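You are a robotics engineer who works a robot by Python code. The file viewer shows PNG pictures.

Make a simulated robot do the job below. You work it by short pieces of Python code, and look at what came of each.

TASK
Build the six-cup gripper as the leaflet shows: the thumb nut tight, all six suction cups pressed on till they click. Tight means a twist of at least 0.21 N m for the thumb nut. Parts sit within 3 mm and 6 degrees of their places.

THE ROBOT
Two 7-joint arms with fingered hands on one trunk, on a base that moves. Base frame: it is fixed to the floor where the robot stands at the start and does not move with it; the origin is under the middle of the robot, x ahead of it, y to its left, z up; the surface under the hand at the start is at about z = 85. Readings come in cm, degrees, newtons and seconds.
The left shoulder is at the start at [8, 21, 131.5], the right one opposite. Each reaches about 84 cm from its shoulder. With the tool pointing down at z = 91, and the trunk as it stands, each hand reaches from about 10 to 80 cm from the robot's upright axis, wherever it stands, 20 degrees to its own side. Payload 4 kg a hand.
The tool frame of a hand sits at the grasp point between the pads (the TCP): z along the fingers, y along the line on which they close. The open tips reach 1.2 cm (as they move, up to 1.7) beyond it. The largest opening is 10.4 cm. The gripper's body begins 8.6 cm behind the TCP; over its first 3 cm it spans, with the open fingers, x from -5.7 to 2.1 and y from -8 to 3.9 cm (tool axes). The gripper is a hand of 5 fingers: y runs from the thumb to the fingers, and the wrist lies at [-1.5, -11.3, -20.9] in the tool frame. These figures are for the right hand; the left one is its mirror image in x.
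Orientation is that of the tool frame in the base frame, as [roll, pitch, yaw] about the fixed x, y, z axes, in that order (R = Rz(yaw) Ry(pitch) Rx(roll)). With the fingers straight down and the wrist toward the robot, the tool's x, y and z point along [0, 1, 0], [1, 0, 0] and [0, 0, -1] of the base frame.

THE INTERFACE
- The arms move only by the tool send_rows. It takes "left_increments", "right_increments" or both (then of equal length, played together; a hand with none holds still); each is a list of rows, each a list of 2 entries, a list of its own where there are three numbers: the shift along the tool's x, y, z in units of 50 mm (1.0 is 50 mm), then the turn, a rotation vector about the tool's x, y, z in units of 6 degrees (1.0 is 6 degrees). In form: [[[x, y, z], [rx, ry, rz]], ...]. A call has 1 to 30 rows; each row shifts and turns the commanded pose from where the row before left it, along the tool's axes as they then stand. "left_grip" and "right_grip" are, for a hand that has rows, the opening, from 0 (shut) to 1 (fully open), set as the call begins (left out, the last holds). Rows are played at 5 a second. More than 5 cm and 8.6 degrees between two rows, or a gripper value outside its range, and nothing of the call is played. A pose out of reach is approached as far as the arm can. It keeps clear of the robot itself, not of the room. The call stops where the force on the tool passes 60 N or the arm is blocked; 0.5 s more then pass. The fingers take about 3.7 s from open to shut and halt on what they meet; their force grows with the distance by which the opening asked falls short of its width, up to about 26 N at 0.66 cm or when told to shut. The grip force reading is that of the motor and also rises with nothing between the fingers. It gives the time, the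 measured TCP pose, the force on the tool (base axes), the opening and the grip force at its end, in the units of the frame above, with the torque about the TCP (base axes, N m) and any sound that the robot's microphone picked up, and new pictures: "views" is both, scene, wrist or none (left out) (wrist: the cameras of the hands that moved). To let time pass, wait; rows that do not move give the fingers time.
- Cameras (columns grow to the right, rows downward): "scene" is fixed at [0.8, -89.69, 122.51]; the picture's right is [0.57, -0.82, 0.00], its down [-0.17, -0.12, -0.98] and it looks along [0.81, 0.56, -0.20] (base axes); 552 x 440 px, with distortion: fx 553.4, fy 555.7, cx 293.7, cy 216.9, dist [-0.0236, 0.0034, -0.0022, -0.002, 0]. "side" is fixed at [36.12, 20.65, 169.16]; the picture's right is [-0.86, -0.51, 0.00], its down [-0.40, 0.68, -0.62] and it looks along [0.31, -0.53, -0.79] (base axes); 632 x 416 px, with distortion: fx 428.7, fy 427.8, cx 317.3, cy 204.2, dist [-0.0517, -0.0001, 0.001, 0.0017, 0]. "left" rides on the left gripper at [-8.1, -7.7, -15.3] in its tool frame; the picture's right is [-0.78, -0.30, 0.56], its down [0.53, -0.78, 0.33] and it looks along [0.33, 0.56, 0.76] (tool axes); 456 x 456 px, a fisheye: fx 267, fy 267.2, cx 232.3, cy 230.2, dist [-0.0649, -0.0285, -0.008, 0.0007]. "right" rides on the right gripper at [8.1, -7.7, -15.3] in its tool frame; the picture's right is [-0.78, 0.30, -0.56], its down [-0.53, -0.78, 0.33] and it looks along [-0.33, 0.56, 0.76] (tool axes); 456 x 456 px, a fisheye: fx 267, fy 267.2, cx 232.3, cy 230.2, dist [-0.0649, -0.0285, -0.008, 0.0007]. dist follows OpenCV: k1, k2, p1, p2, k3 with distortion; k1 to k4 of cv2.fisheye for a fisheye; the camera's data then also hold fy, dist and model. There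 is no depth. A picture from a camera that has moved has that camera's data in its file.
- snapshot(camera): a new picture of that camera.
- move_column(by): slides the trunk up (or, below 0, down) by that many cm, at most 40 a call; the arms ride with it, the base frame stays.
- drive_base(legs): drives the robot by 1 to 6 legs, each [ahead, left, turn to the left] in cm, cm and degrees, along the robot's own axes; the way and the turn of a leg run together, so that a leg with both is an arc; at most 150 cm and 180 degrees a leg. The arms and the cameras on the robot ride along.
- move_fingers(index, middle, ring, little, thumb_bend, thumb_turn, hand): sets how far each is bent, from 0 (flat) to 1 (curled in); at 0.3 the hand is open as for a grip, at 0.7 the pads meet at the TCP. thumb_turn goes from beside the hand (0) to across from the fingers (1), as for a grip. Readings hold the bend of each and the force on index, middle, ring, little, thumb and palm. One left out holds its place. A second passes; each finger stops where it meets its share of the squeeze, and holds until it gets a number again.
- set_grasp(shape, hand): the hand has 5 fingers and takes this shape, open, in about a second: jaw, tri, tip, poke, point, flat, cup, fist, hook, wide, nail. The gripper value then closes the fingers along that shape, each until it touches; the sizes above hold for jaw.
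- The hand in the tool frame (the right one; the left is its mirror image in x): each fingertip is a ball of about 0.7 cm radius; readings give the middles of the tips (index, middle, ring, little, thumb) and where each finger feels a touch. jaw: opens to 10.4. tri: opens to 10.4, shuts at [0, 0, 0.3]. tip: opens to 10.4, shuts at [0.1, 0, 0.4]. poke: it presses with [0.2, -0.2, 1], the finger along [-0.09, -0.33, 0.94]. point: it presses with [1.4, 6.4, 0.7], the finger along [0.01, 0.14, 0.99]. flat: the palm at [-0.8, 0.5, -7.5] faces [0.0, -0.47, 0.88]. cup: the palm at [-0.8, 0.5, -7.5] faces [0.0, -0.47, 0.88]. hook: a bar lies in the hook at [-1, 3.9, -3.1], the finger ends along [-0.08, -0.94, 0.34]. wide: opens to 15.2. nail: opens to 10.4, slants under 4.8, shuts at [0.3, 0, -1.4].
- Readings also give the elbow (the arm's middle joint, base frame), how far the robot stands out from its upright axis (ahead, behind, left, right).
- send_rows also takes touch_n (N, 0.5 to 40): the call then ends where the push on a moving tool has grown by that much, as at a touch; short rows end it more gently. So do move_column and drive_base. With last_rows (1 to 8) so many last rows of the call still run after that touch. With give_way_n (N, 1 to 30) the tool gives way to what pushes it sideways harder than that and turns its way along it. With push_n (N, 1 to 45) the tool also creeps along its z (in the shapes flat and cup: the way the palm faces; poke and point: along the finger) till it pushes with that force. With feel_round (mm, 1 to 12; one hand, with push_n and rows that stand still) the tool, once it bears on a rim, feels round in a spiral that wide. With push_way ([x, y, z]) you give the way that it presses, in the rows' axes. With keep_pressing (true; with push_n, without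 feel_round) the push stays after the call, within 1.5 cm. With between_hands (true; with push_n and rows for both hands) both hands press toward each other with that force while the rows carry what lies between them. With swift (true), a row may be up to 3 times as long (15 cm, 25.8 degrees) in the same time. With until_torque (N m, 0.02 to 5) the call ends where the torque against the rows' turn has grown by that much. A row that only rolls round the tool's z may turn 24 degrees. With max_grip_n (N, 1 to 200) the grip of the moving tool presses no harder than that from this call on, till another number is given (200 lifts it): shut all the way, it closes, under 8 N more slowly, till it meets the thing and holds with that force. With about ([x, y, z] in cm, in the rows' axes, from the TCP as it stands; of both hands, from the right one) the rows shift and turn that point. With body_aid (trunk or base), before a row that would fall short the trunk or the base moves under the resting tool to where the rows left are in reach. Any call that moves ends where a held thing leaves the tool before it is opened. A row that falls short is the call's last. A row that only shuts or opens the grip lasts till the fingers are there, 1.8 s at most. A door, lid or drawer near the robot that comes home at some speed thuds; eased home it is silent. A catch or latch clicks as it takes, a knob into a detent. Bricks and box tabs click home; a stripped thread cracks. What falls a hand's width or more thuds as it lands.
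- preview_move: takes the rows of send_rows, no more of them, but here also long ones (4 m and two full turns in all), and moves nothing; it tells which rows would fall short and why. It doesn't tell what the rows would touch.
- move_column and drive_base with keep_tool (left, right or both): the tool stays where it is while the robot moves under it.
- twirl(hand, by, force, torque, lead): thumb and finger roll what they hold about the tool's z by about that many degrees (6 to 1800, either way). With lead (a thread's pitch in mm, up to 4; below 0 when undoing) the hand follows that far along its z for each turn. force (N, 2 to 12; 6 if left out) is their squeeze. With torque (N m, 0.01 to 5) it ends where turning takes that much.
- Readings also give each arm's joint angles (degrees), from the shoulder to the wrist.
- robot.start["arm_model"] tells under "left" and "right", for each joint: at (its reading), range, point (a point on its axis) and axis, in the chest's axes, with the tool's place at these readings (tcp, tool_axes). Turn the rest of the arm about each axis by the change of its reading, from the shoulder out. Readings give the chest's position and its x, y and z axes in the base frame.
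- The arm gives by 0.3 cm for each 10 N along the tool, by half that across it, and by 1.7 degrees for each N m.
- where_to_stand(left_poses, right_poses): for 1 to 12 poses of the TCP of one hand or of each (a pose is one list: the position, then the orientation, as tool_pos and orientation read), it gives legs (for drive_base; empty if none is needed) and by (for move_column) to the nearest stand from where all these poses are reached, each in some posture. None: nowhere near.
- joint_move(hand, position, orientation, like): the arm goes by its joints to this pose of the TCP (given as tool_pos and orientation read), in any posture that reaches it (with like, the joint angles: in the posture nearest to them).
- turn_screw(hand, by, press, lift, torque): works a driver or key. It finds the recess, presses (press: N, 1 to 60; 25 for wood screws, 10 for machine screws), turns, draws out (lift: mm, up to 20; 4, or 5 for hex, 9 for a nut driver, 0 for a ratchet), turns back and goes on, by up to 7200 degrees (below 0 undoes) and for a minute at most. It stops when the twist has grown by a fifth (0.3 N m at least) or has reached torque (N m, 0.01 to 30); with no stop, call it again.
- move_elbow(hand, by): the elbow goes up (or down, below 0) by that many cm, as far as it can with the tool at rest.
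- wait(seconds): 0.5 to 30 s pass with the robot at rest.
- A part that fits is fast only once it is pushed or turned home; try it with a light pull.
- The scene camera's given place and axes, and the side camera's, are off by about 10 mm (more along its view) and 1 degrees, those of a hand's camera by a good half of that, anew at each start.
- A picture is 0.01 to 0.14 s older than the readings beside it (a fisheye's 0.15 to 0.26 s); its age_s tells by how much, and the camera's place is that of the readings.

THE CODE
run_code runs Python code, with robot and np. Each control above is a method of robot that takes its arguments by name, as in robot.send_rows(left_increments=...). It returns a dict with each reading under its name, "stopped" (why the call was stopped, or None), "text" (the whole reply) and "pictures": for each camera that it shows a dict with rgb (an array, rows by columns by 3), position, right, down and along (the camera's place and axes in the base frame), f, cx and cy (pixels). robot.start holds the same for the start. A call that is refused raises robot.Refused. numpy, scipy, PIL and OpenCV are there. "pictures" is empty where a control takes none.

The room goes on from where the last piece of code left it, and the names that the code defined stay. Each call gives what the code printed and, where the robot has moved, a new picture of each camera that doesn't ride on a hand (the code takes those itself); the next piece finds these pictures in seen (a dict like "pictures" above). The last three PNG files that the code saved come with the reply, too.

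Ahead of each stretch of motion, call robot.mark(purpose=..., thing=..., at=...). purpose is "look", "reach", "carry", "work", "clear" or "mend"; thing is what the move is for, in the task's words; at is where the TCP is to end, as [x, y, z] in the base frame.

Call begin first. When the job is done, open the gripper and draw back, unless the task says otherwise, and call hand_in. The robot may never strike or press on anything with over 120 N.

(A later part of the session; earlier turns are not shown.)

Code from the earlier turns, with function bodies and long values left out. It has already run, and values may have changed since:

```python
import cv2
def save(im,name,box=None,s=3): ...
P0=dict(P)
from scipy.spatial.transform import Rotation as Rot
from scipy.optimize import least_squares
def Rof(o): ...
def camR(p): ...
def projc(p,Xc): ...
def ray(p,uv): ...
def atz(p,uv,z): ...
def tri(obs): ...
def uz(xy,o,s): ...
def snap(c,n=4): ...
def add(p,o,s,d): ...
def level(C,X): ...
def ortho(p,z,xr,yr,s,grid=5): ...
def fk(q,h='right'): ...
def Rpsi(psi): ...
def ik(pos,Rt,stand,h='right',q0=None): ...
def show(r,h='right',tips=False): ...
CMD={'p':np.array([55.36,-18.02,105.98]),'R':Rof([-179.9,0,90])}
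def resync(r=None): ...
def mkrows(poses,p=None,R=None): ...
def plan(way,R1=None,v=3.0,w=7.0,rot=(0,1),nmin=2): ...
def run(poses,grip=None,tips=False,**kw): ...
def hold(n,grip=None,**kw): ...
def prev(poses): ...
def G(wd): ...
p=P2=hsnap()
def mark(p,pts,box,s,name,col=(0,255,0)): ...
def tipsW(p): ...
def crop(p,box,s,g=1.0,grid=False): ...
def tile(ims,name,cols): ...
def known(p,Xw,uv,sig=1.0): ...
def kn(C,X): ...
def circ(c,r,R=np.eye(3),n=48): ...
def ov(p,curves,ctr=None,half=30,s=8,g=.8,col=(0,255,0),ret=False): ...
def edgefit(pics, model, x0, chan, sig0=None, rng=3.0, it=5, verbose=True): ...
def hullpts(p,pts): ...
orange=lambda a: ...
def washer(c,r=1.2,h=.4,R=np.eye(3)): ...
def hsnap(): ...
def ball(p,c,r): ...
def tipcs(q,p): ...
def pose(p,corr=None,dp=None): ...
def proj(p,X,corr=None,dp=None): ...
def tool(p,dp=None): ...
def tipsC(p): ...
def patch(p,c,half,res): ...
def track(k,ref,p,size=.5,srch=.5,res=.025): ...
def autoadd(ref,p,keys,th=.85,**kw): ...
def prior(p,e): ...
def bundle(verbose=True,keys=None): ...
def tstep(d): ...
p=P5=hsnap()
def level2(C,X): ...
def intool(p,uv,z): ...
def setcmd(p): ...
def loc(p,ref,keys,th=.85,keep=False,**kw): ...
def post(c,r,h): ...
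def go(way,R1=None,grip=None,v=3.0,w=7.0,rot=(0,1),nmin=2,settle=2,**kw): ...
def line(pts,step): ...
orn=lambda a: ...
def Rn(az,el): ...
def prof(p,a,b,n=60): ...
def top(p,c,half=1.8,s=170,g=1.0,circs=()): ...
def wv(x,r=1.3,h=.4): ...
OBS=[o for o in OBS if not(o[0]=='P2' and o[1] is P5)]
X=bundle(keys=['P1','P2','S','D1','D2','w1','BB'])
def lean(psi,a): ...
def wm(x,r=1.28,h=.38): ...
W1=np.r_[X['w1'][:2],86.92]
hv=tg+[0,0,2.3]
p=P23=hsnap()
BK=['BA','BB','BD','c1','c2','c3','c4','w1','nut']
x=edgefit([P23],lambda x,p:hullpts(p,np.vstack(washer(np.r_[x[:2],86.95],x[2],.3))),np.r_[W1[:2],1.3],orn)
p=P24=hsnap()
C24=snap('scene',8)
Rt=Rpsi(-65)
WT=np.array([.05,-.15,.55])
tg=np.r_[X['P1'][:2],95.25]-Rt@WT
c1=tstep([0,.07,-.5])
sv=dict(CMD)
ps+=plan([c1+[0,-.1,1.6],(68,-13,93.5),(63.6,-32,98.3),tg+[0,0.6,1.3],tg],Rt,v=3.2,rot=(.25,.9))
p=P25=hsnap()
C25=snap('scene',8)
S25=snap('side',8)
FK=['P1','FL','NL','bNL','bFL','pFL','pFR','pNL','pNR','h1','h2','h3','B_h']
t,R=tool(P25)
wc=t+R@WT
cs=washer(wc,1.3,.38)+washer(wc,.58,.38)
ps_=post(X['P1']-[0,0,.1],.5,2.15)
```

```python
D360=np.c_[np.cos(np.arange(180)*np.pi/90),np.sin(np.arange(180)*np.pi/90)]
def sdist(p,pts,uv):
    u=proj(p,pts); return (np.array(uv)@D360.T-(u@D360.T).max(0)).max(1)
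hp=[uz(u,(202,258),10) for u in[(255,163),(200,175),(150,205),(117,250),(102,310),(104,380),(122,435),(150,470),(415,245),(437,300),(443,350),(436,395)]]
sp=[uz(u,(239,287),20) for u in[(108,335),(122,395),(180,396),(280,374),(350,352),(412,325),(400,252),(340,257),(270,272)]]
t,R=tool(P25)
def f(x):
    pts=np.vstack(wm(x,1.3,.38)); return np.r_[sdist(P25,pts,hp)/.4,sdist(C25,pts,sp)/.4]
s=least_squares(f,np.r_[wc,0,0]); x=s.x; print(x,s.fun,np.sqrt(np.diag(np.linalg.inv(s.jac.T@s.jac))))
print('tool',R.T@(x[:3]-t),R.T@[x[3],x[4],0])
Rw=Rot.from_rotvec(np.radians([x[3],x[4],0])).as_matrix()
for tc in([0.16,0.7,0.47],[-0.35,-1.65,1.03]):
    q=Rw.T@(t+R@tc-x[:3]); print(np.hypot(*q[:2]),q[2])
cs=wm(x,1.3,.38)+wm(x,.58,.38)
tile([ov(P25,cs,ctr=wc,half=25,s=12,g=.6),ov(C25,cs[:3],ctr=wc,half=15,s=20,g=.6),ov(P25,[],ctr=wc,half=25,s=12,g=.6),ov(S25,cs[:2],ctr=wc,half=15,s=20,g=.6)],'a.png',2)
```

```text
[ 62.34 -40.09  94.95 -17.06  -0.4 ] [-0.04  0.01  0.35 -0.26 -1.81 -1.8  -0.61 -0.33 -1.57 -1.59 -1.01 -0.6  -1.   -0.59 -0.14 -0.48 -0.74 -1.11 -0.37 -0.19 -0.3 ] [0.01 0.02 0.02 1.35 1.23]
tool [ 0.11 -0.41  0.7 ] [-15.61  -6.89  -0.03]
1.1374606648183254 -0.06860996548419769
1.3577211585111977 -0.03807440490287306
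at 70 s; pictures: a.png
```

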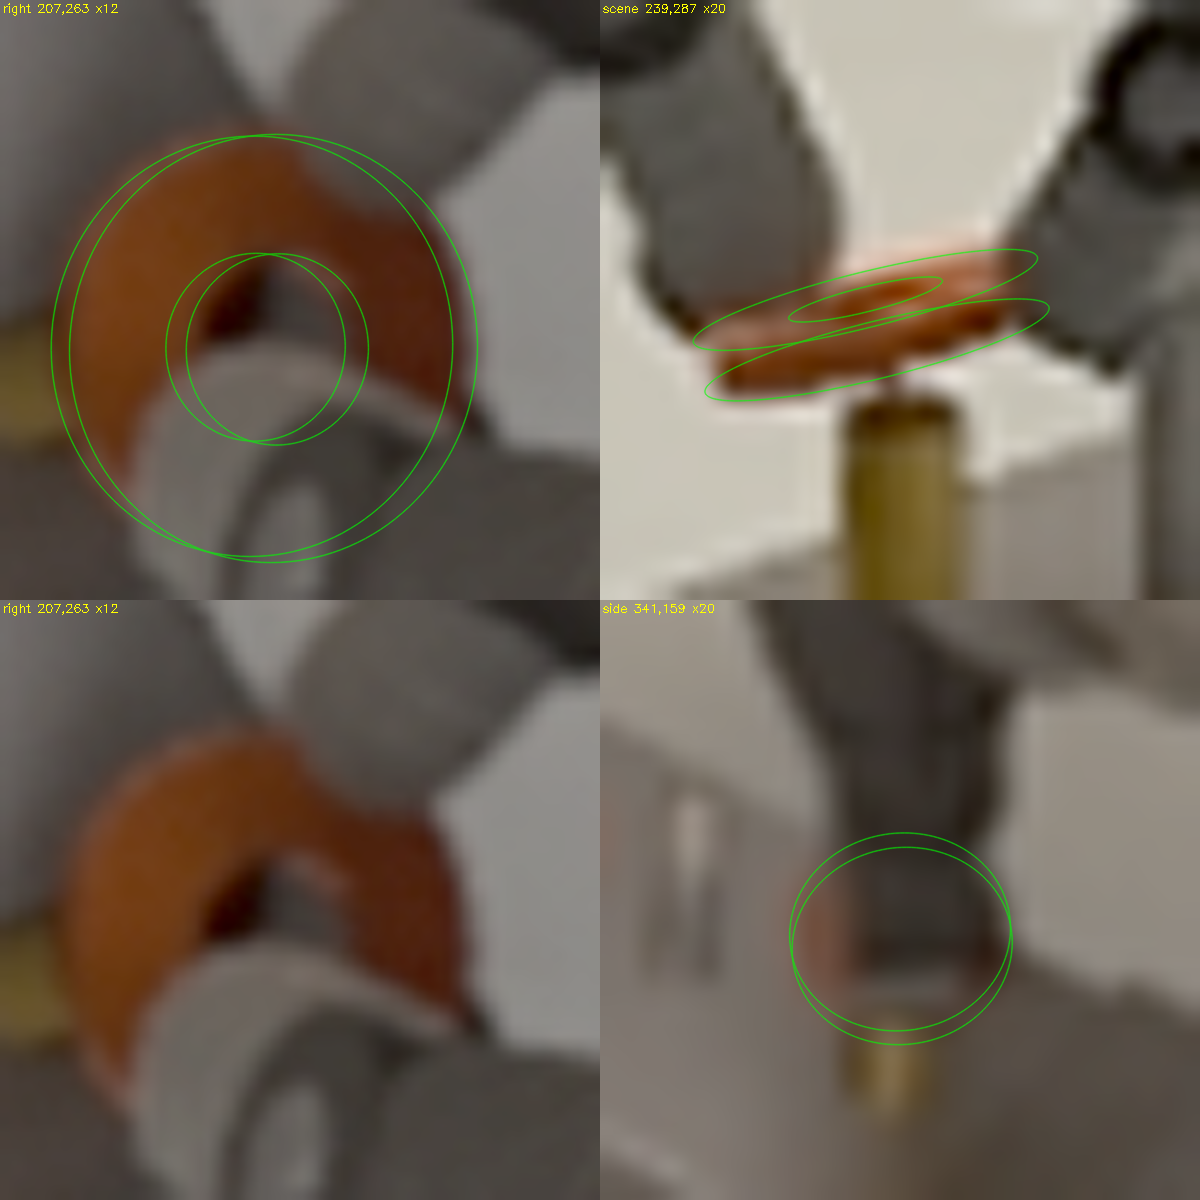

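```python
def f(x):
    pts=np.vstack(wm(x,1.255,.34)); return np.r_[sdist(P25,pts,hp)/.4,sdist(C25,pts,sp)/.4]
s=least_squares(f,x); x=s.x; print(x,s.fun)
setcmd(P25); t,R=tool(P25); WT=R.T@(x[:3]-t); Rw=Rot.from_rotvec(np.radians([x[3],x[4],0])).as_matrix(); WR=R.T@Rw
Rt=Rw.T@CMD['R']; tg=np.r_[X['P1'][:2],94.85]-Rt@WT
r=go([tg],Rt,w=5,settle=3,tips=True)
p=P26=hsnap(); C26=snap('scene',8); S26=snap('side',8)
FK=['FL','NL','bNL','bFL','pFR','h1','h3','B_h']
loc(P26,P25,FK,keep=True)
t,R=tool(P26); wc=t+R@WT; print(wc,X['P1'])
cs=washer(wc,1.255,.34,R@WR)+washer(wc,.58,.34,R@WR)
tile([ov(P26,cs+ps_,ctr=wc,half=30,s=10,g=.6),ov(C26,cs[:2]+ps_,ctr=wc,half=15,s=20,g=.6),ov(P26,ps_+post(X['P2']-[0,0,.1],.5,1.8)+post(X['S'],.4,3.3),ctr=wc,half=100,s=3,g=.6),ov(C26,[],ctr=wc,half=15,s=20,g=.6)],'a.png',2)
```

```text
[ 62.37 -40.09  94.96 -18.43  -0.63] [ 0.64  0.72  1.15  0.63 -0.77 -0.47  1.03  1.55 -0.15  0.1   0.94  1.57  0.07  0.05  0.49  0.37  0.26 -0.02 -0.23  0.16  0.26]
t 71.5 stop: None pos [62.64, -40.96, 95.51] ori [-163.0, -7.2, 24.1] F [-0.8, 2.0, -1.1] T [-0.01, -0.02, 0.01] w 1.16 gf 10.2 ff [7.7, 0.0, 0.0, 0.0, 8.3, 0.0]
[[0.09, 1.25, 0.37], [-0.86, -0.19, -5.98], [-2.49, -0.38, -6.6], [-3.68, -0.54, -7.02], [0.04, -1.53, 0.19]] [0.65, 1.0, 1.0, 1.0, 0.64, 1.0]
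    left_mean force : [0.13, -0.09, 0.3]
    right_mean force : [-0.38, 0.13, -0.1]
    right_touch : [[0.07, 0.71, 0.5], None, None, None, [-0.43, -1.65, 1.13]]
    right joints allow a turn about the tool's z of : [20.0, -100.0]
    q [35.8, -4.4, 3.7, 124.4, -9.5, -100.8, 44.5] chest [22.46, -14.42, 131.57]
    err [ 0.13 -0.04  0.13] [-0.01 -0.11  0.16]
   cam tcp [ 62.62 -41.    95.36] -cmd [ 0.1  -0.08 -0.02] -read [-0.02 -0.04 -0.15]
   loc {'FL': 0.6, 'NL': 0.1, 'bNL': 0.1, 'bFL': 0.0, 'h1': 0.1, 'h3': 0.3, 'B_h': 0.2} tcp [ 62.55 -40.83  95.37] -cmd [ 0.04  0.09 -0.01] -read [-0.09  0.13 -0.14] rot [ 0.01 -0.01 -0.18]
[ 62.5  -40.21  94.84] [ 62.46 -40.3   94.35]
at 72 s; pictures: scene, side, a.png
```

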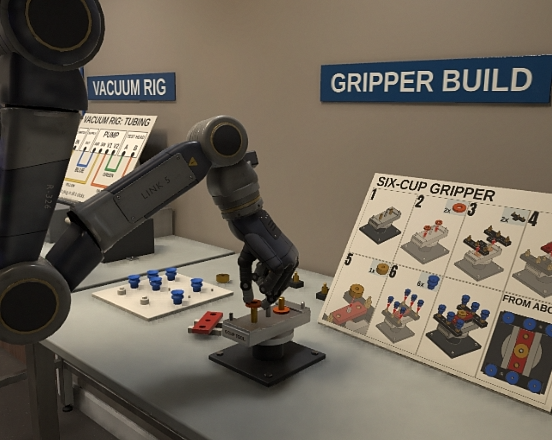

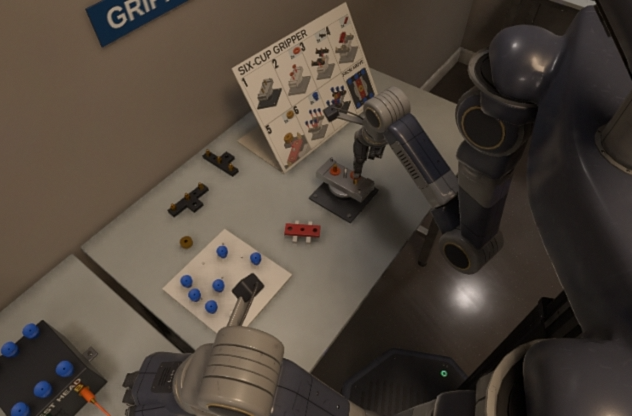

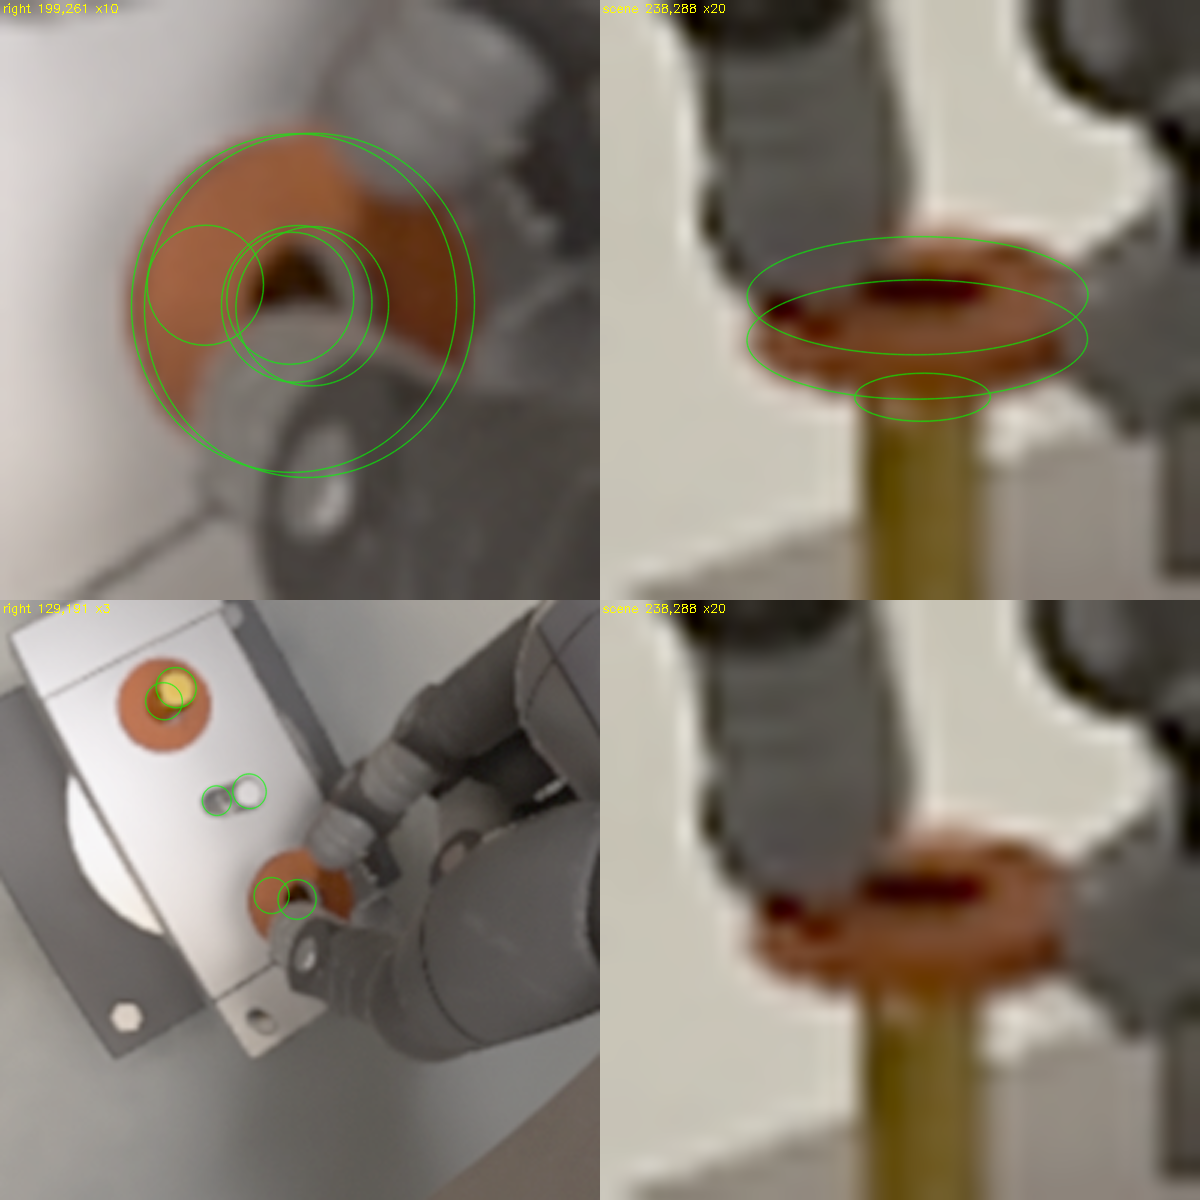

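```python
c=CMD['p']+[-.03,-.06,0]
ps=[(c-[0,0,.1*i],CMD['R']) for i in range(1,9)]
r=run(ps+[ps[-1]]*2,touch_n=2.2,tips=True)
p=P27=hsnap(); C27=snap('scene',8)
loc(P27,P26,['FL','NL','bNL','bFL','h1','h3','B_h'])
t,R=tool(P27); wc=t+R@WT; print(wc,X['P1'])
cs=washer(wc,1.255,.34)
tile([ov(P27,cs,ctr=wc,half=30,s=10,g=.6),ov(C27,[],ctr=wc,half=15,s=20,g=.6)],'a.png',2)
```

```text
t 73.7 stop: None pos [62.58, -41.08, 94.93] ori [-163.1, -7.2, 24.1] F [-0.3, 0.1, -0.2] T [-0.01, -0.02, -0.01] w 1.19 gf 10.0 ff [7.7, 0.0, 0.1, 0.0, 8.6, 0.1]
[[0.11, 1.11, 0.41], [-0.86, -0.19, -5.98], [-2.49, -0.38, -6.6], [-3.68, -0.54, -7.02], [-0.04, -1.48, 0.31]] [0.66, 1.0, 1.0, 1.0, 0.64, 1.0]
    left_mean force : [-0.13, 0.11, 0.19]
    right_mean force : [-0.18, 0.01, -0.25]
    right_touch : [[0.06, 0.69, 0.59], None, None, None, [-0.47, -1.62, 1.01]]
    right joints allow a turn about the tool's z of : [20.0, -100.0]
    q [35.9, -5.3, 3.9, 123.6, -9.2, -99.0, 44.5] chest [22.46, -14.42, 131.57]
    err [ 0.1  -0.1   0.35] [-0.1  -0.15  0.15]
   cam tcp [ 62.69 -41.2   94.84] -cmd [ 0.2  -0.22  0.26] -read [ 0.11 -0.12 -0.09]
   loc {'FL': 0.2, 'NL': 0.1, 'bNL': 0.1, 'bFL': 0.1, 'h1': 0.1, 'h3': 0.1, 'B_h': 0.2} tcp [ 62.59 -41.03  94.72] -cmd [ 0.11 -0.05  0.14] -read [ 0.01  0.05 -0.21] rot [ 0.   -0.04 -0.09]
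[ 62.53 -40.41  94.19] [ 62.46 -40.3   94.35]
at 74 s; pictures: scene, side, a.png
```

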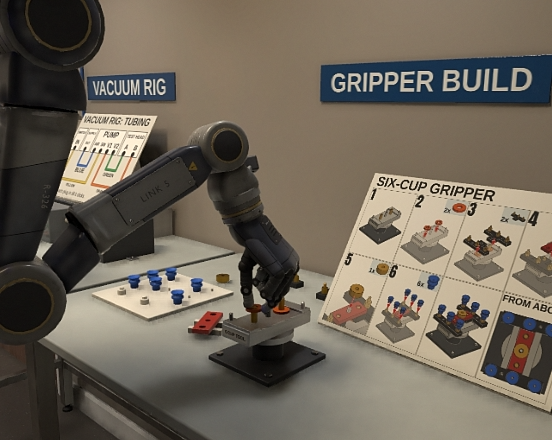

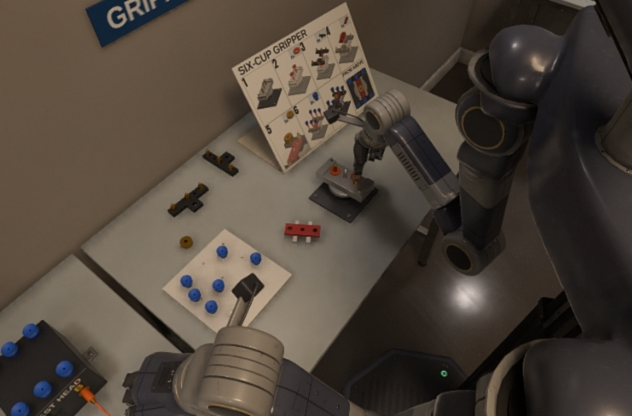

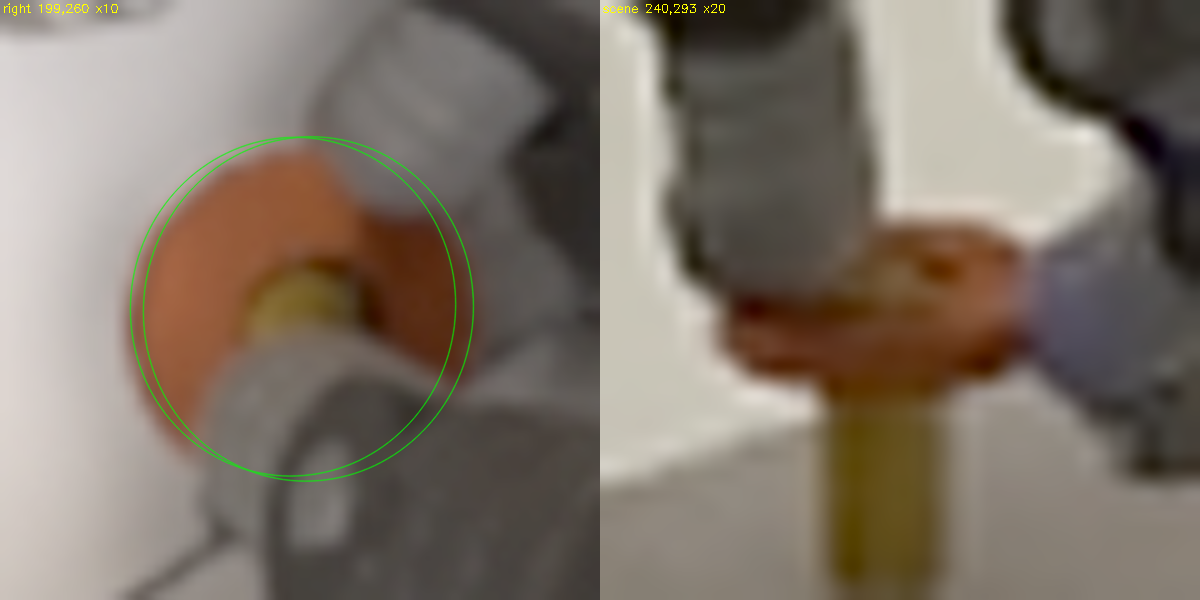

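```python
c=CMD['p'].copy()
r=run([(c-[0,0,.1],CMD['R']),(c-[0,0,.2],CMD['R'])],touch_n=3)
robot.mark(purpose='clear',thing='second washer',at=[62.6,-41,94.6])
r=hold(3,grip=G(3.7))
p=P28=hsnap(); C28=snap('scene',8)
loc(P28,P26,['FL','NL','bNL','bFL','h1','h3','B_h'],keep=True)
wc=np.r_[X['P1'][:2],92.28]; cs=washer(wc,1.255,.34)
tile([crop(P28,(120,170,280,360),6,.8)],'a.png',1); tile([ov(C28,cs,ctr=wc,half=40,s=10,g=.7)],'b.png',1)
```

```text
t 74.6 stop: None pos [62.58, -41.08, 94.73] ori [-163.1, -7.3, 24.1] F [1.6, -1.1, 0.4] T [-0.01, 0.0, 0.01] w 1.34 gf 9.9 ff [9.0, 0.0, 0.0, 0.1, 8.6, 0.0]
    right_touch : [[0.02, 0.44, 0.45], None, None, None, [-0.56, -1.67, 0.96]]
    right joints allow a turn about the tool's z of : [20.0, -100.0]
    q [35.9, -5.6, 3.9, 123.3, -9.2, -98.4, 44.6] chest [22.48, -14.43, 131.57]
    err [ 0.1  -0.1   0.35] [-0.06 -0.24  0.15]
t 76.3 stop: None pos [62.53, -41.05, 94.71] ori [-163.1, -7.2, 24.1] F [0.3, -0.2, -0.3] T [-0.04, -0.01, 0.02] w 3.77 gf 0.2 ff [0.1, 0.1, 0.1, 0.1, 0.1, 0.0]
    left_mean force : [-0.24, 0.05, -0.04]
    right_mean force : [0.53, -0.36, 0.22]
    right joints allow a turn about the tool's z of : [20.0, -100.0]
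    q [35.9, -5.6, 3.9, 123.3, -9.2, -98.4, 44.6] chest [22.46, -14.42, 131.57]
    err [ 0.05 -0.07  0.33] [-0.1  -0.15  0.15]
   cam tcp [ 62.65 -41.09  94.47] -cmd [ 0.16 -0.11  0.09] -read [ 0.12 -0.04 -0.24]
   loc {'FL': 0.1, 'NL': 0.1, 'bNL': 0.3, 'bFL': 0.3, 'h1': 0.1, 'h3': 0.1, 'B_h': 0.2} tcp [ 62.63 -40.97  94.48] -cmd [0.15 0.01 0.1 ] -read [ 0.1   0.08 -0.23] rot [ 0.02 -0.09 -0.18]
at 76 s; pictures: scene, side, a.png, b.png
```

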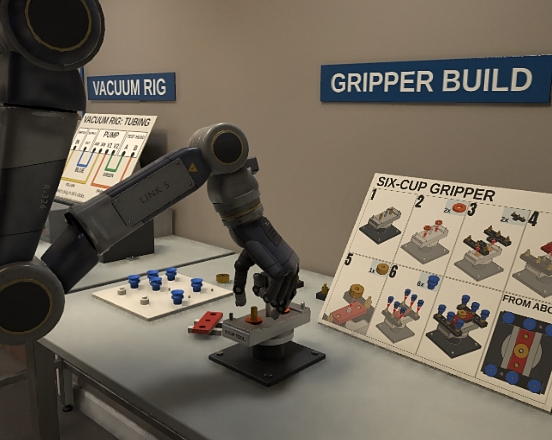

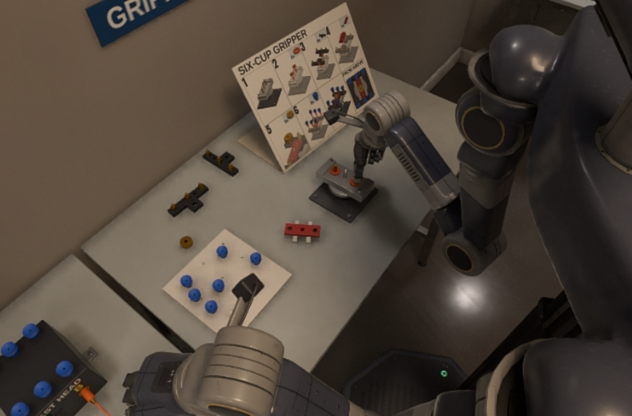

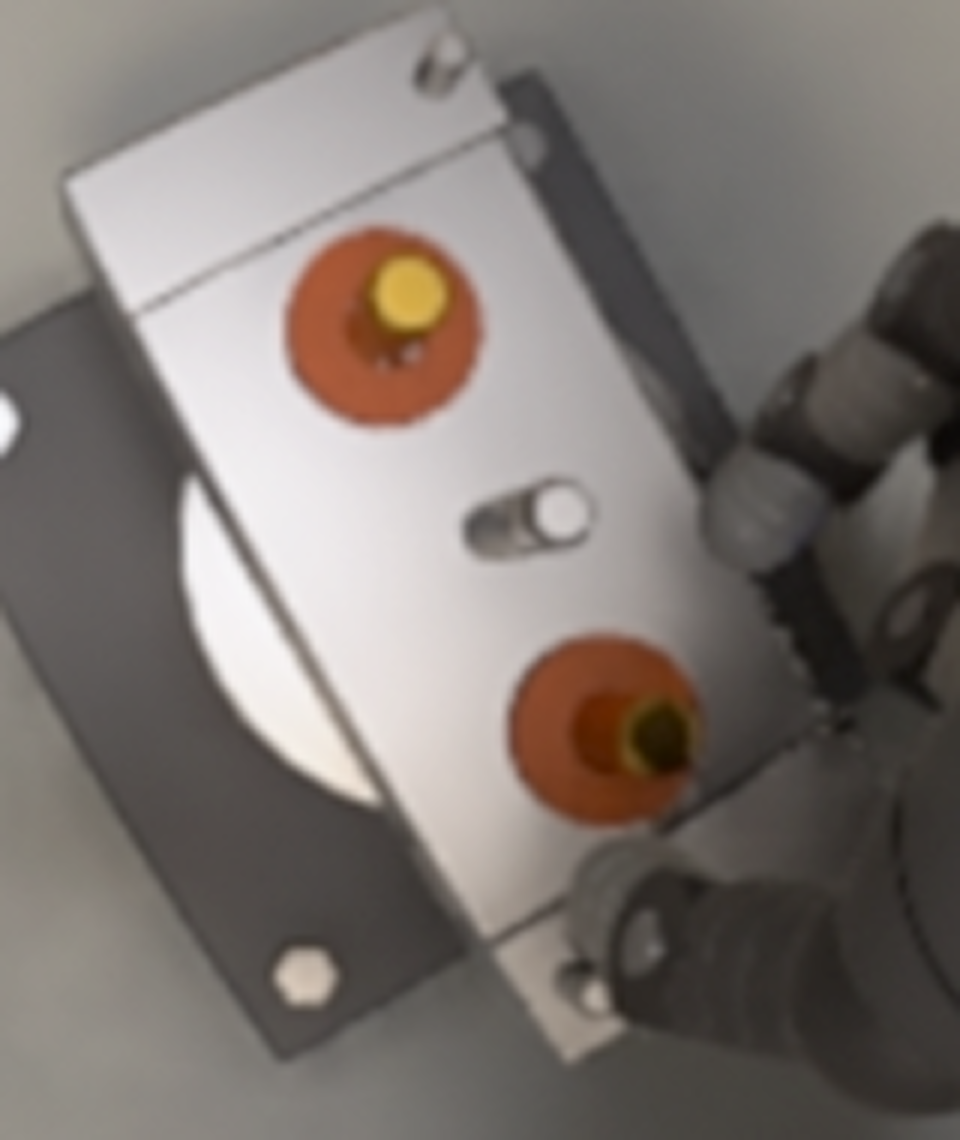

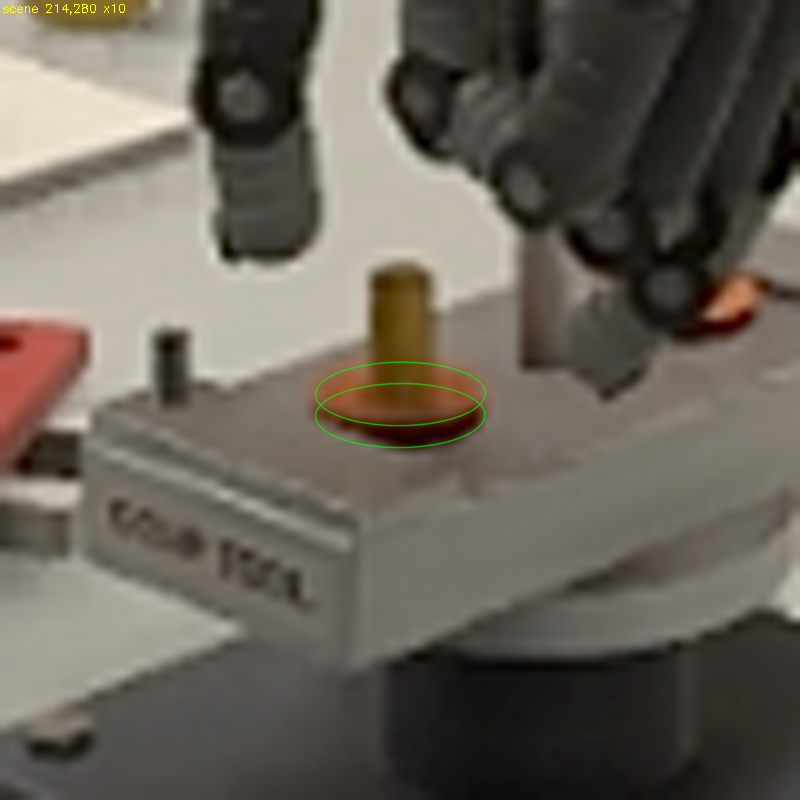

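```python
add(P28,(120,170),6,dict(P2=(409,291),S=(560,514),P1=(661,737),D2=(451,47),D1=(598,997),pFL=(66,184),pFR=(442,5),pNL=(571,1064),FR=(531,66)))
loc(P23,P2,['BB','BD','c1','c2','c3','nut','BA'],th=.8,keep=True)
OBS=[o for o in OBS if not(o[0]=='S' and o[1]['cam']=='side')]
X=bundle(keys=['P1','P2','S','D1','D2','pFL','pFR','pNL','pNR','A1','A2','A3','A_h','B1','B3','B_h','BB','nut'])
print('axis',np.degrees(np.arctan2(*(X['P2']-X['P1'])[1::-1])),np.degrees(np.arctan2(*(X['pFL']-X['pNL'])[1::-1])),np.degrees(np.arctan2(*(X['FL']-X['NL'])[1::-1])))
setcmd(P28)
robot.mark(purpose='reach',thing='first cup bar',at=[98.6,-18.8,87.3])
c=CMD['p'].copy()
ps=plan([c+[.2,.2,3.5],(76,-30,98),(95,-20,93),np.r_[X['A2'][:2],90.6]],-10,v=3.4,rot=(.15,.85)); prev(ps+[(ps[-1][0]-[0,0,4.5],ps[-1][1])])
```

```text
loc {'BB': 0.2, 'BD': 0.6, 'c1': 0.1, 'c2': 0.5, 'c3': 0.5, 'nut': 0.1, 'BA': 0.3} tcp [70.03  0.12 89.66] -cmd [ 0.03  0.1  -0.06] -read [-0.05  0.08 -0.21] rot [ 0.13 -0.1  -0.1 ]
scene [ 0.35 -1.13  1.    0.55 -0.29 -1.28] [0.18 0.2  0.24 0.11 0.11 0.12]
side [-0.47 -0.07 -2.34 -0.46 -0.03  0.31] [0.34 0.31 0.18 0.17 0.19 0.11]
left [-0.01 -0.79  0.2   0.43 -0.05  0.26] [0.17 0.14 0.19 0.16 0.18 0.11]
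right [-0.24 -0.35 -0.01  0.28 -0.19  0.  ] [0.04 0.05 0.06 0.11 0.09 0.09]
dp [-0.11 -0.09  0.06 -0.04  0.   -0.06] true-cmd [-0.05 -0.07  0.06] true-read [ 0.06 -0.   -0.06]
dp [ 0.05  0.05  0.02  0.   -0.02  0.02] true-cmd [0.02 0.04 0.02] true-read [ 0.1   0.01 -0.19]
dp [-0.13 -0.12  0.31 -0.01  0.01  0.03] true-cmd [-0.11  0.03  0.36] true-read [ 0.04 -0.12  0.16]
dp [ 0.02 -0.14  0.08 -0.07  0.05  0.01] true-cmd [-0.1  -0.07  0.  ] true-read [ 0.01 -0.06 -0.2 ]
dp [-0.05  0.01  0.01  0.01 -0.05  0.01] true-cmd [-0.03 -0.03  0.04] true-read [ 0.08 -0.05 -0.06]
dp [-0.08 -0.04  0.09  0.01  0.    0.04] true-cmd [-0.03  0.07  0.29] true-read [0.1  0.07 0.05]
dp [ 0.07  0.04  0.07 -0.02 -0.03  0.07] true-cmd [ 0.08 -0.07  0.07] true-read [ 0.03 -0.16 -0.07]
dp [-0.21  0.07 -0.04 -0.    0.04  0.04] true-cmd [ 0.01  0.12 -0.01] true-read [ 0.06 -0.13 -0.2 ]
dp [ 0.03  0.1  -0.09  0.04 -0.01  0.01] true-cmd [ 0.13 -0.07 -0.13] true-read [0.15 0.04 0.02]
dp [-0.2   0.11 -0.02  0.02  0.04 -0.03] true-cmd [-0.06 -0.1  -0.11] true-read [-0.08  0.11 -0.07]
dp [-0.05  0.11  0.07  0.02  0.01 -0.07] true-cmd [0.05 0.03 0.04] true-read [-0.08  0.07 -0.09]
dp [-0.    0.06  0.1   0.02 -0.04 -0.07] true-cmd [ 0.16 -0.05  0.19] true-read [ 0.12  0.02 -0.14]
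dp [-0.06  0.12 -0.02  0.06 -0.02 -0.03] true-cmd [ 0.04  0.05 -0.02] true-read [-0.04  0.04 -0.17]
A1 [ 99.33 -14.55  88.22] [0.13 0.09 0.1 ] [0.4, 0.4, 0.3, 0.2]
A2 [ 98.61 -18.91  88.22] [0.13 0.09 0.1 ] [0.3, 0.1, 0.2, 0.1]
A3 [ 97.83 -23.31  88.21] [0.12 0.09 0.1 ] [0.5, 0.5, 0.2, 0.3]
A_h [ 96.05 -18.47  86.17] [0.12 0.09 0.1 ] [0.3, 0.1, 0.0, 0.3]
B1 [104.   -33.58  88.22] [0.14 0.1  0.1 ] [0.2, 0.4, 0.1, 0.2]
B3 [ 95.2  -32.54  88.23] [0.11 0.08 0.1 ] [0.6, 0.1, 0.2, 0.4, 0.3]
BB [ 64.46 -14.42  85.69] [0.05 0.05 0.07] [0.3, 0.1, 0.2, 0.1, 0.2, 0.5, 0.1, 0.4]
B_h [ 99.22 -35.64  86.17] [0.14 0.08 0.11] [0.2, 0.2, 0.1, 0.2, 0.0, 0.1, 0.2, 0.2, 0.2]
D1 [ 60.11 -37.86  93.58] [0.05 0.05 0.08] [0.6, 0.6, 0.1, 0.2, 0.3]
D2 [ 70.8  -43.46  93.57] [0.05 0.06 0.08] [0.4, 0.4, 0.2, 0.5]
P1 [ 62.46 -40.31  94.38] [0.04 0.05 0.07] [0.1, 0.2, 0.2, 0.3, 0.1, 0.1, 0.3]
P2 [ 68.44 -40.98  94.38] [0.04 0.06 0.07] [0.1, 0.0, 0.3, 0.3]
S [ 65.45 -40.64  95.47] [0.04 0.05 0.08] [0.1, 0.0, 0.2]
nut [90.35 -8.71 86.51] [0.1  0.07 0.09] [0.3, 0.4, 0.4, 0.1, 0.1, 0.1, 0.2, 0.1]
pFL [ 72.35 -38.61  92.24] [0.05 0.06 0.12] [0.1, 0.2, 0.1, 0.0, 0.5, 0.7]
pFR [ 71.67 -44.22  92.46] [0.05 0.07 0.09] [0.1, 0.1, 0.6, 0.8]
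pNL [ 59.17 -37.11  92.36] [0.05 0.05 0.08] [0.3, 0.1, 0.3, 0.3, 0.1, 0.3, 0.7, 0.3]
pNR [ 58.49 -42.92  92.25] [0.08 0.09 0.12] [0.1, 0.2, 0.1, 0.2, 0.1]
axis -6.330716978362606 -6.478642854332611 -6.121819188143931
every row is in reach
right fingertips at the last pose, as now bent (base frame): [[101.1, -19.3, 85.8], [98.0, -19.6, 91.0], [97.4, -21.2, 91.8], [97.1, -22.3, 92.4], [95.9, -18.5, 85.9]]
at 76 s; pictures: scene, side
```

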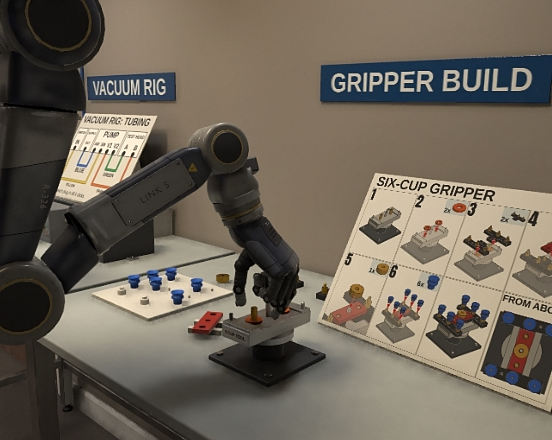

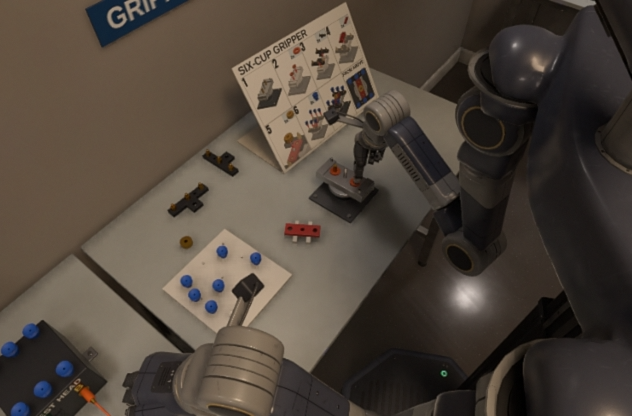

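```python
ps=plan([c+[.2,.2,3.5],(76,-30,98),(95,-20.5,93.2),np.r_[X['A2'][:2]+[-.15,-.8],90.8]],-10,v=3.4,rot=(.15,.85))
r=run(ps+[ps[-1]]*2,tips=True)
p=P29=hsnap(); C29=snap('scene',8); S29=snap('side',8)
P29['dp']=np.r_[(p['tcp']+p['tcpc']+p['cmd'])/3-p['tcpc'],0,0,0]
mark(p,{**X,**tipsC(p)},(0,0,456,456),2,'a.png')
tile([crop(p,(130,215,300,365),7,.55)],'b.png',1)
tile([crop(P0['scene'],(255,255,315,295),16,.6)],'c.png',1)
```

```text
t 82.1 stop: None pos [98.36, -19.81, 90.99] ori [179.8, -0.1, 79.9] F [-0.7, -0.1, -0.5] T [-0.02, -0.01, -0.02] w 3.77 gf 0.1 ff [0.0, 0.0, 0.0, 0.0, 0.0, 0.1]
[[0.04, 2.54, 0.47], [-0.82, -0.45, -4.78], [-2.48, -0.75, -5.6], [-3.67, -0.78, -6.22], [-0.14, -2.66, 0.35]] [0.55, 0.93, 0.95, 0.96, 0.54, 1.0]
    left_mean force : [0.12, -0.15, -0.16]
    right_mean force : [-0.13, -0.06, 0.1]
    right joints allow a turn about the tool's z of : [40.0, -60.0]
    q [12.8, 49.1, -17.6, 41.2, -7.1, -56.9, 35.3] chest [22.57, -14.53, 131.45]
    err [-0.1  -0.1   0.19] [ 0.06 -0.21 -0.1 ]
   cam tcp [ 98.42 -19.71  90.71] -cmd [-0.04 -0.   -0.09] -read [ 0.06  0.1  -0.28]
at 82 s; pictures: scene, side, a.png, b.png, c.png
```

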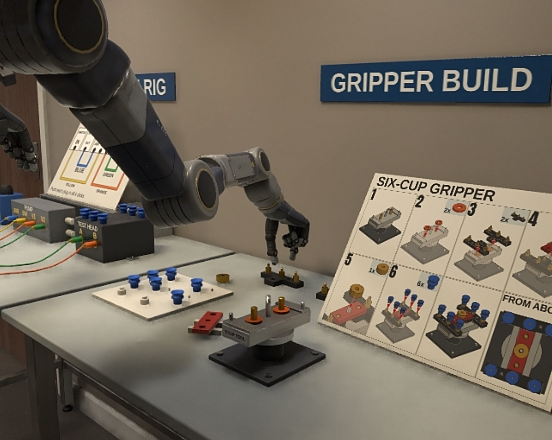

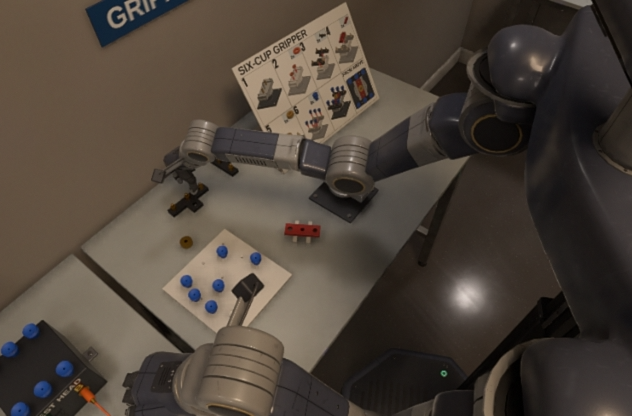

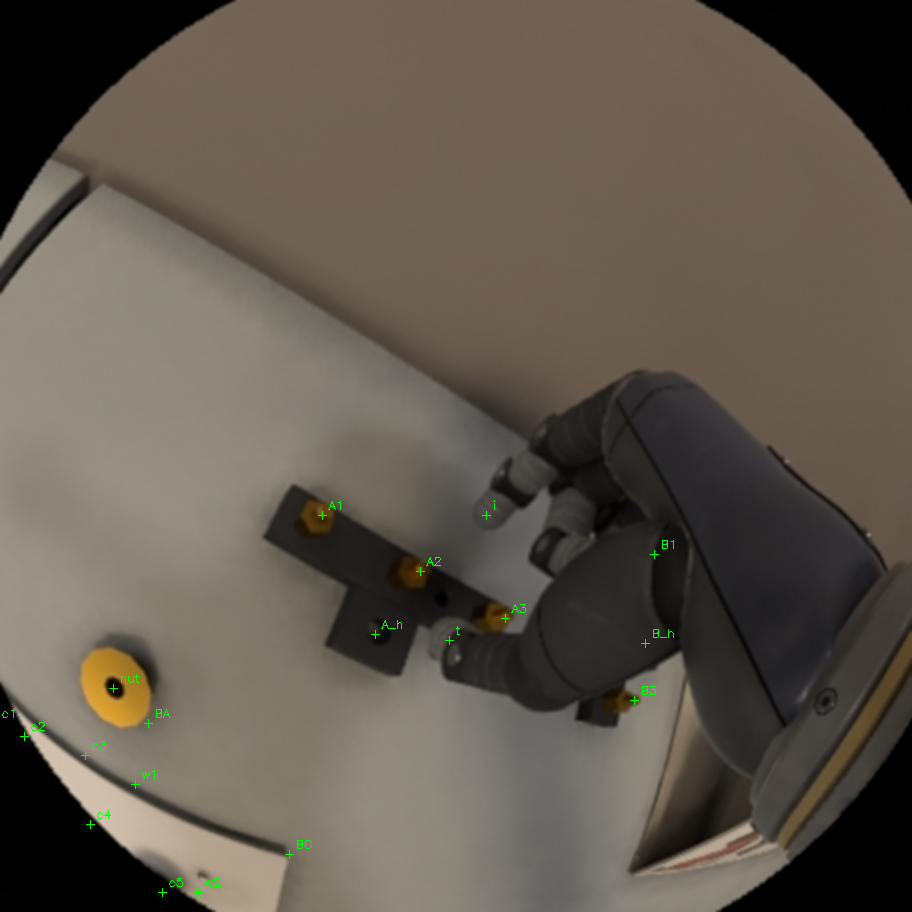

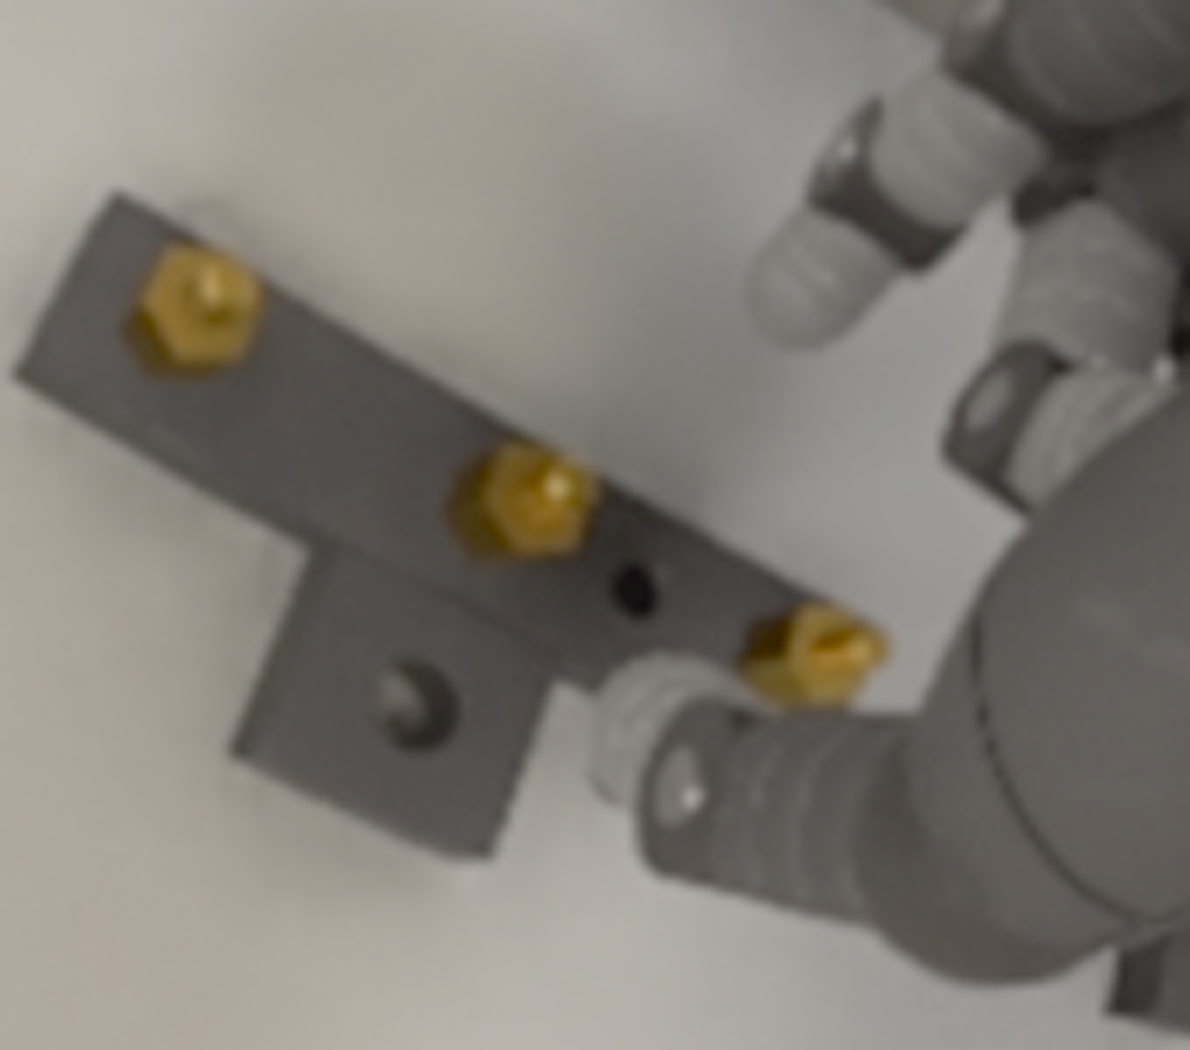

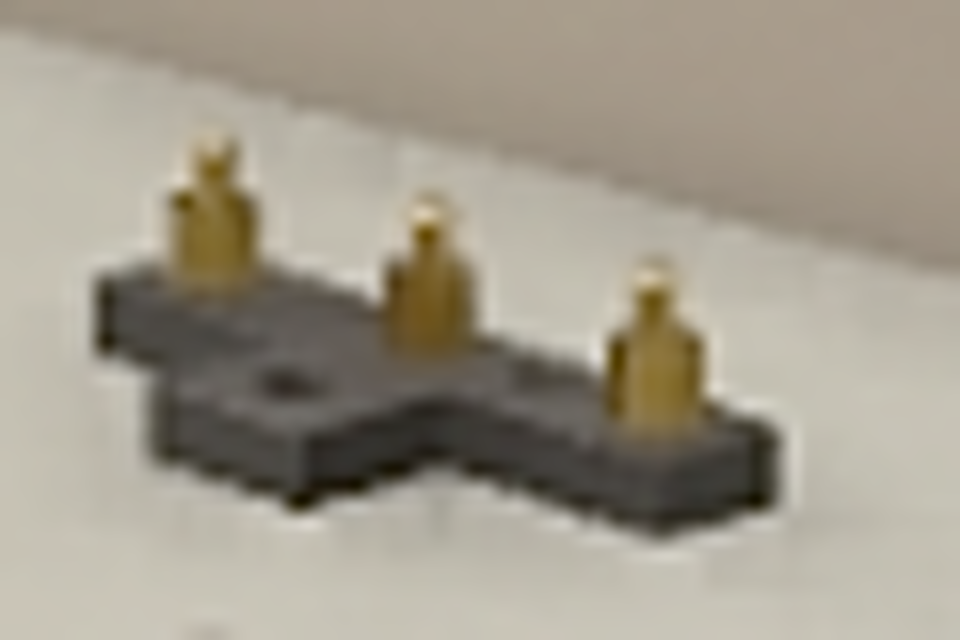

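```python
add(P29,(130,215),7,dict(A_h=(418,705),A1=(212,290),A2=(561,482),A3=(866,650),Ac1=(117,189),Ac2=(20,368),At1=(238,748),At2=(495,856),Ad=(633,590)))
add(P29,(0,0),2,dict(nut=(115,686),BC=(290,854)))
add(P0['scene'],(255,255),16,dict(Ac2=(98,280),At1=(152,395),At2=(297,436)))
add(P0['side'],(150,135),6,dict(Ac1=(106,452),Ad=(268,350)))
X=bundle(False)
for k in('A_h','A1','A2','A3','Ac1','Ac2','At1','At2','Ad','nut','BC'): print(k,X[k],[round(float(np.linalg.norm(proj(p,X[k])-uv)),1) for n,p,uv in OBS if n==k])
print(tool(P29)[0]-P29['cmd'])
def ortho2(p,org,ang,ur,vr,s,g=.6,grid=1):
    us=np.arange(ur[1],ur[0],-1/s); vs=np.arange(vr[1],vr[0],-1/s); V,U=np.meshgrid(vs,us); Rz=Rof([0,0,ang]) if np.isscalar(ang) else ang
    uv=proj(p,np.array(org)+np.c_[U.ravel(),V.ravel(),0*U.ravel()]@Rz.T).astype(np.float32)
    im=cv2.remap((255*(p['rgb']/255.)**g).astype(np.uint8),uv[:,0].reshape(U.shape),uv[:,1].reshape(U.shape),cv2.INTER_CUBIC); o=im.copy()
    for x in np.arange(np.ceil(ur[0]),ur[1],grid): r=int(round((ur[1]-x)*s)); cv2.line(o,(0,r),(9999,r),(0,255,255),1); cv2.putText(im,'%g'%x,(0,r),0,.5,(255,0,0),1)
    for y in np.arange(np.ceil(vr[0]),vr[1],grid): c=int(round((vr[1]-y)*s)); cv2.line(o,(c,0),(c,9999),(0,255,255),1); cv2.putText(im,'%g'%y,(c,14),0,.5,(255,0,0),1)
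    return cv2.addWeighted(im,.75,o,.25,0)
tile([ortho2(P29,np.r_[X['A_h'][:2],z],-9.7,ur,(-6.2,6.2),100) for z,ur in((X['A_h'][2],(-1.8,4.2)),(87.35,(-1.8,4.2)))],'a.png',1)
```

```text
A_h [ 96.16 -18.55  86.18] [0.4, 0.1, 0.4, 0.7, 0.5]
A1 [ 99.36 -14.46  88.2 ] [0.2, 0.6, 0.7, 0.4, 0.4]
A2 [ 98.72 -18.88  88.2 ] [0.2, 0.2, 0.3, 0.1, 0.1]
A3 [ 97.92 -23.33  88.2 ] [0.5, 0.5, 0.2, 0.3, 0.1]
Ac1 [100.95 -13.53  85.91] [0.1, 0.2]
Ac2 [ 98.45 -13.06  85.94] [0.2, 0.5]
At1 [ 95.11 -16.69  85.77] [0.1, 0.4]
At2 [ 94.62 -19.97  86.05] [0.3, 1.0]
Ad [ 98.36 -21.09  86.25] [0.0, 0.0]
nut [90.43 -8.73 86.49] [0.3, 0.5, 0.4, 0.1, 0.0, 0.1, 0.2, 0.1, 0.2]
BC [ 85.23 -16.67  85.71] [0.3, 0.3, 0.4, 0.2, 0.1]
[-0.09 -0.03 -0.01]
at 82 s; pictures: a.png
```

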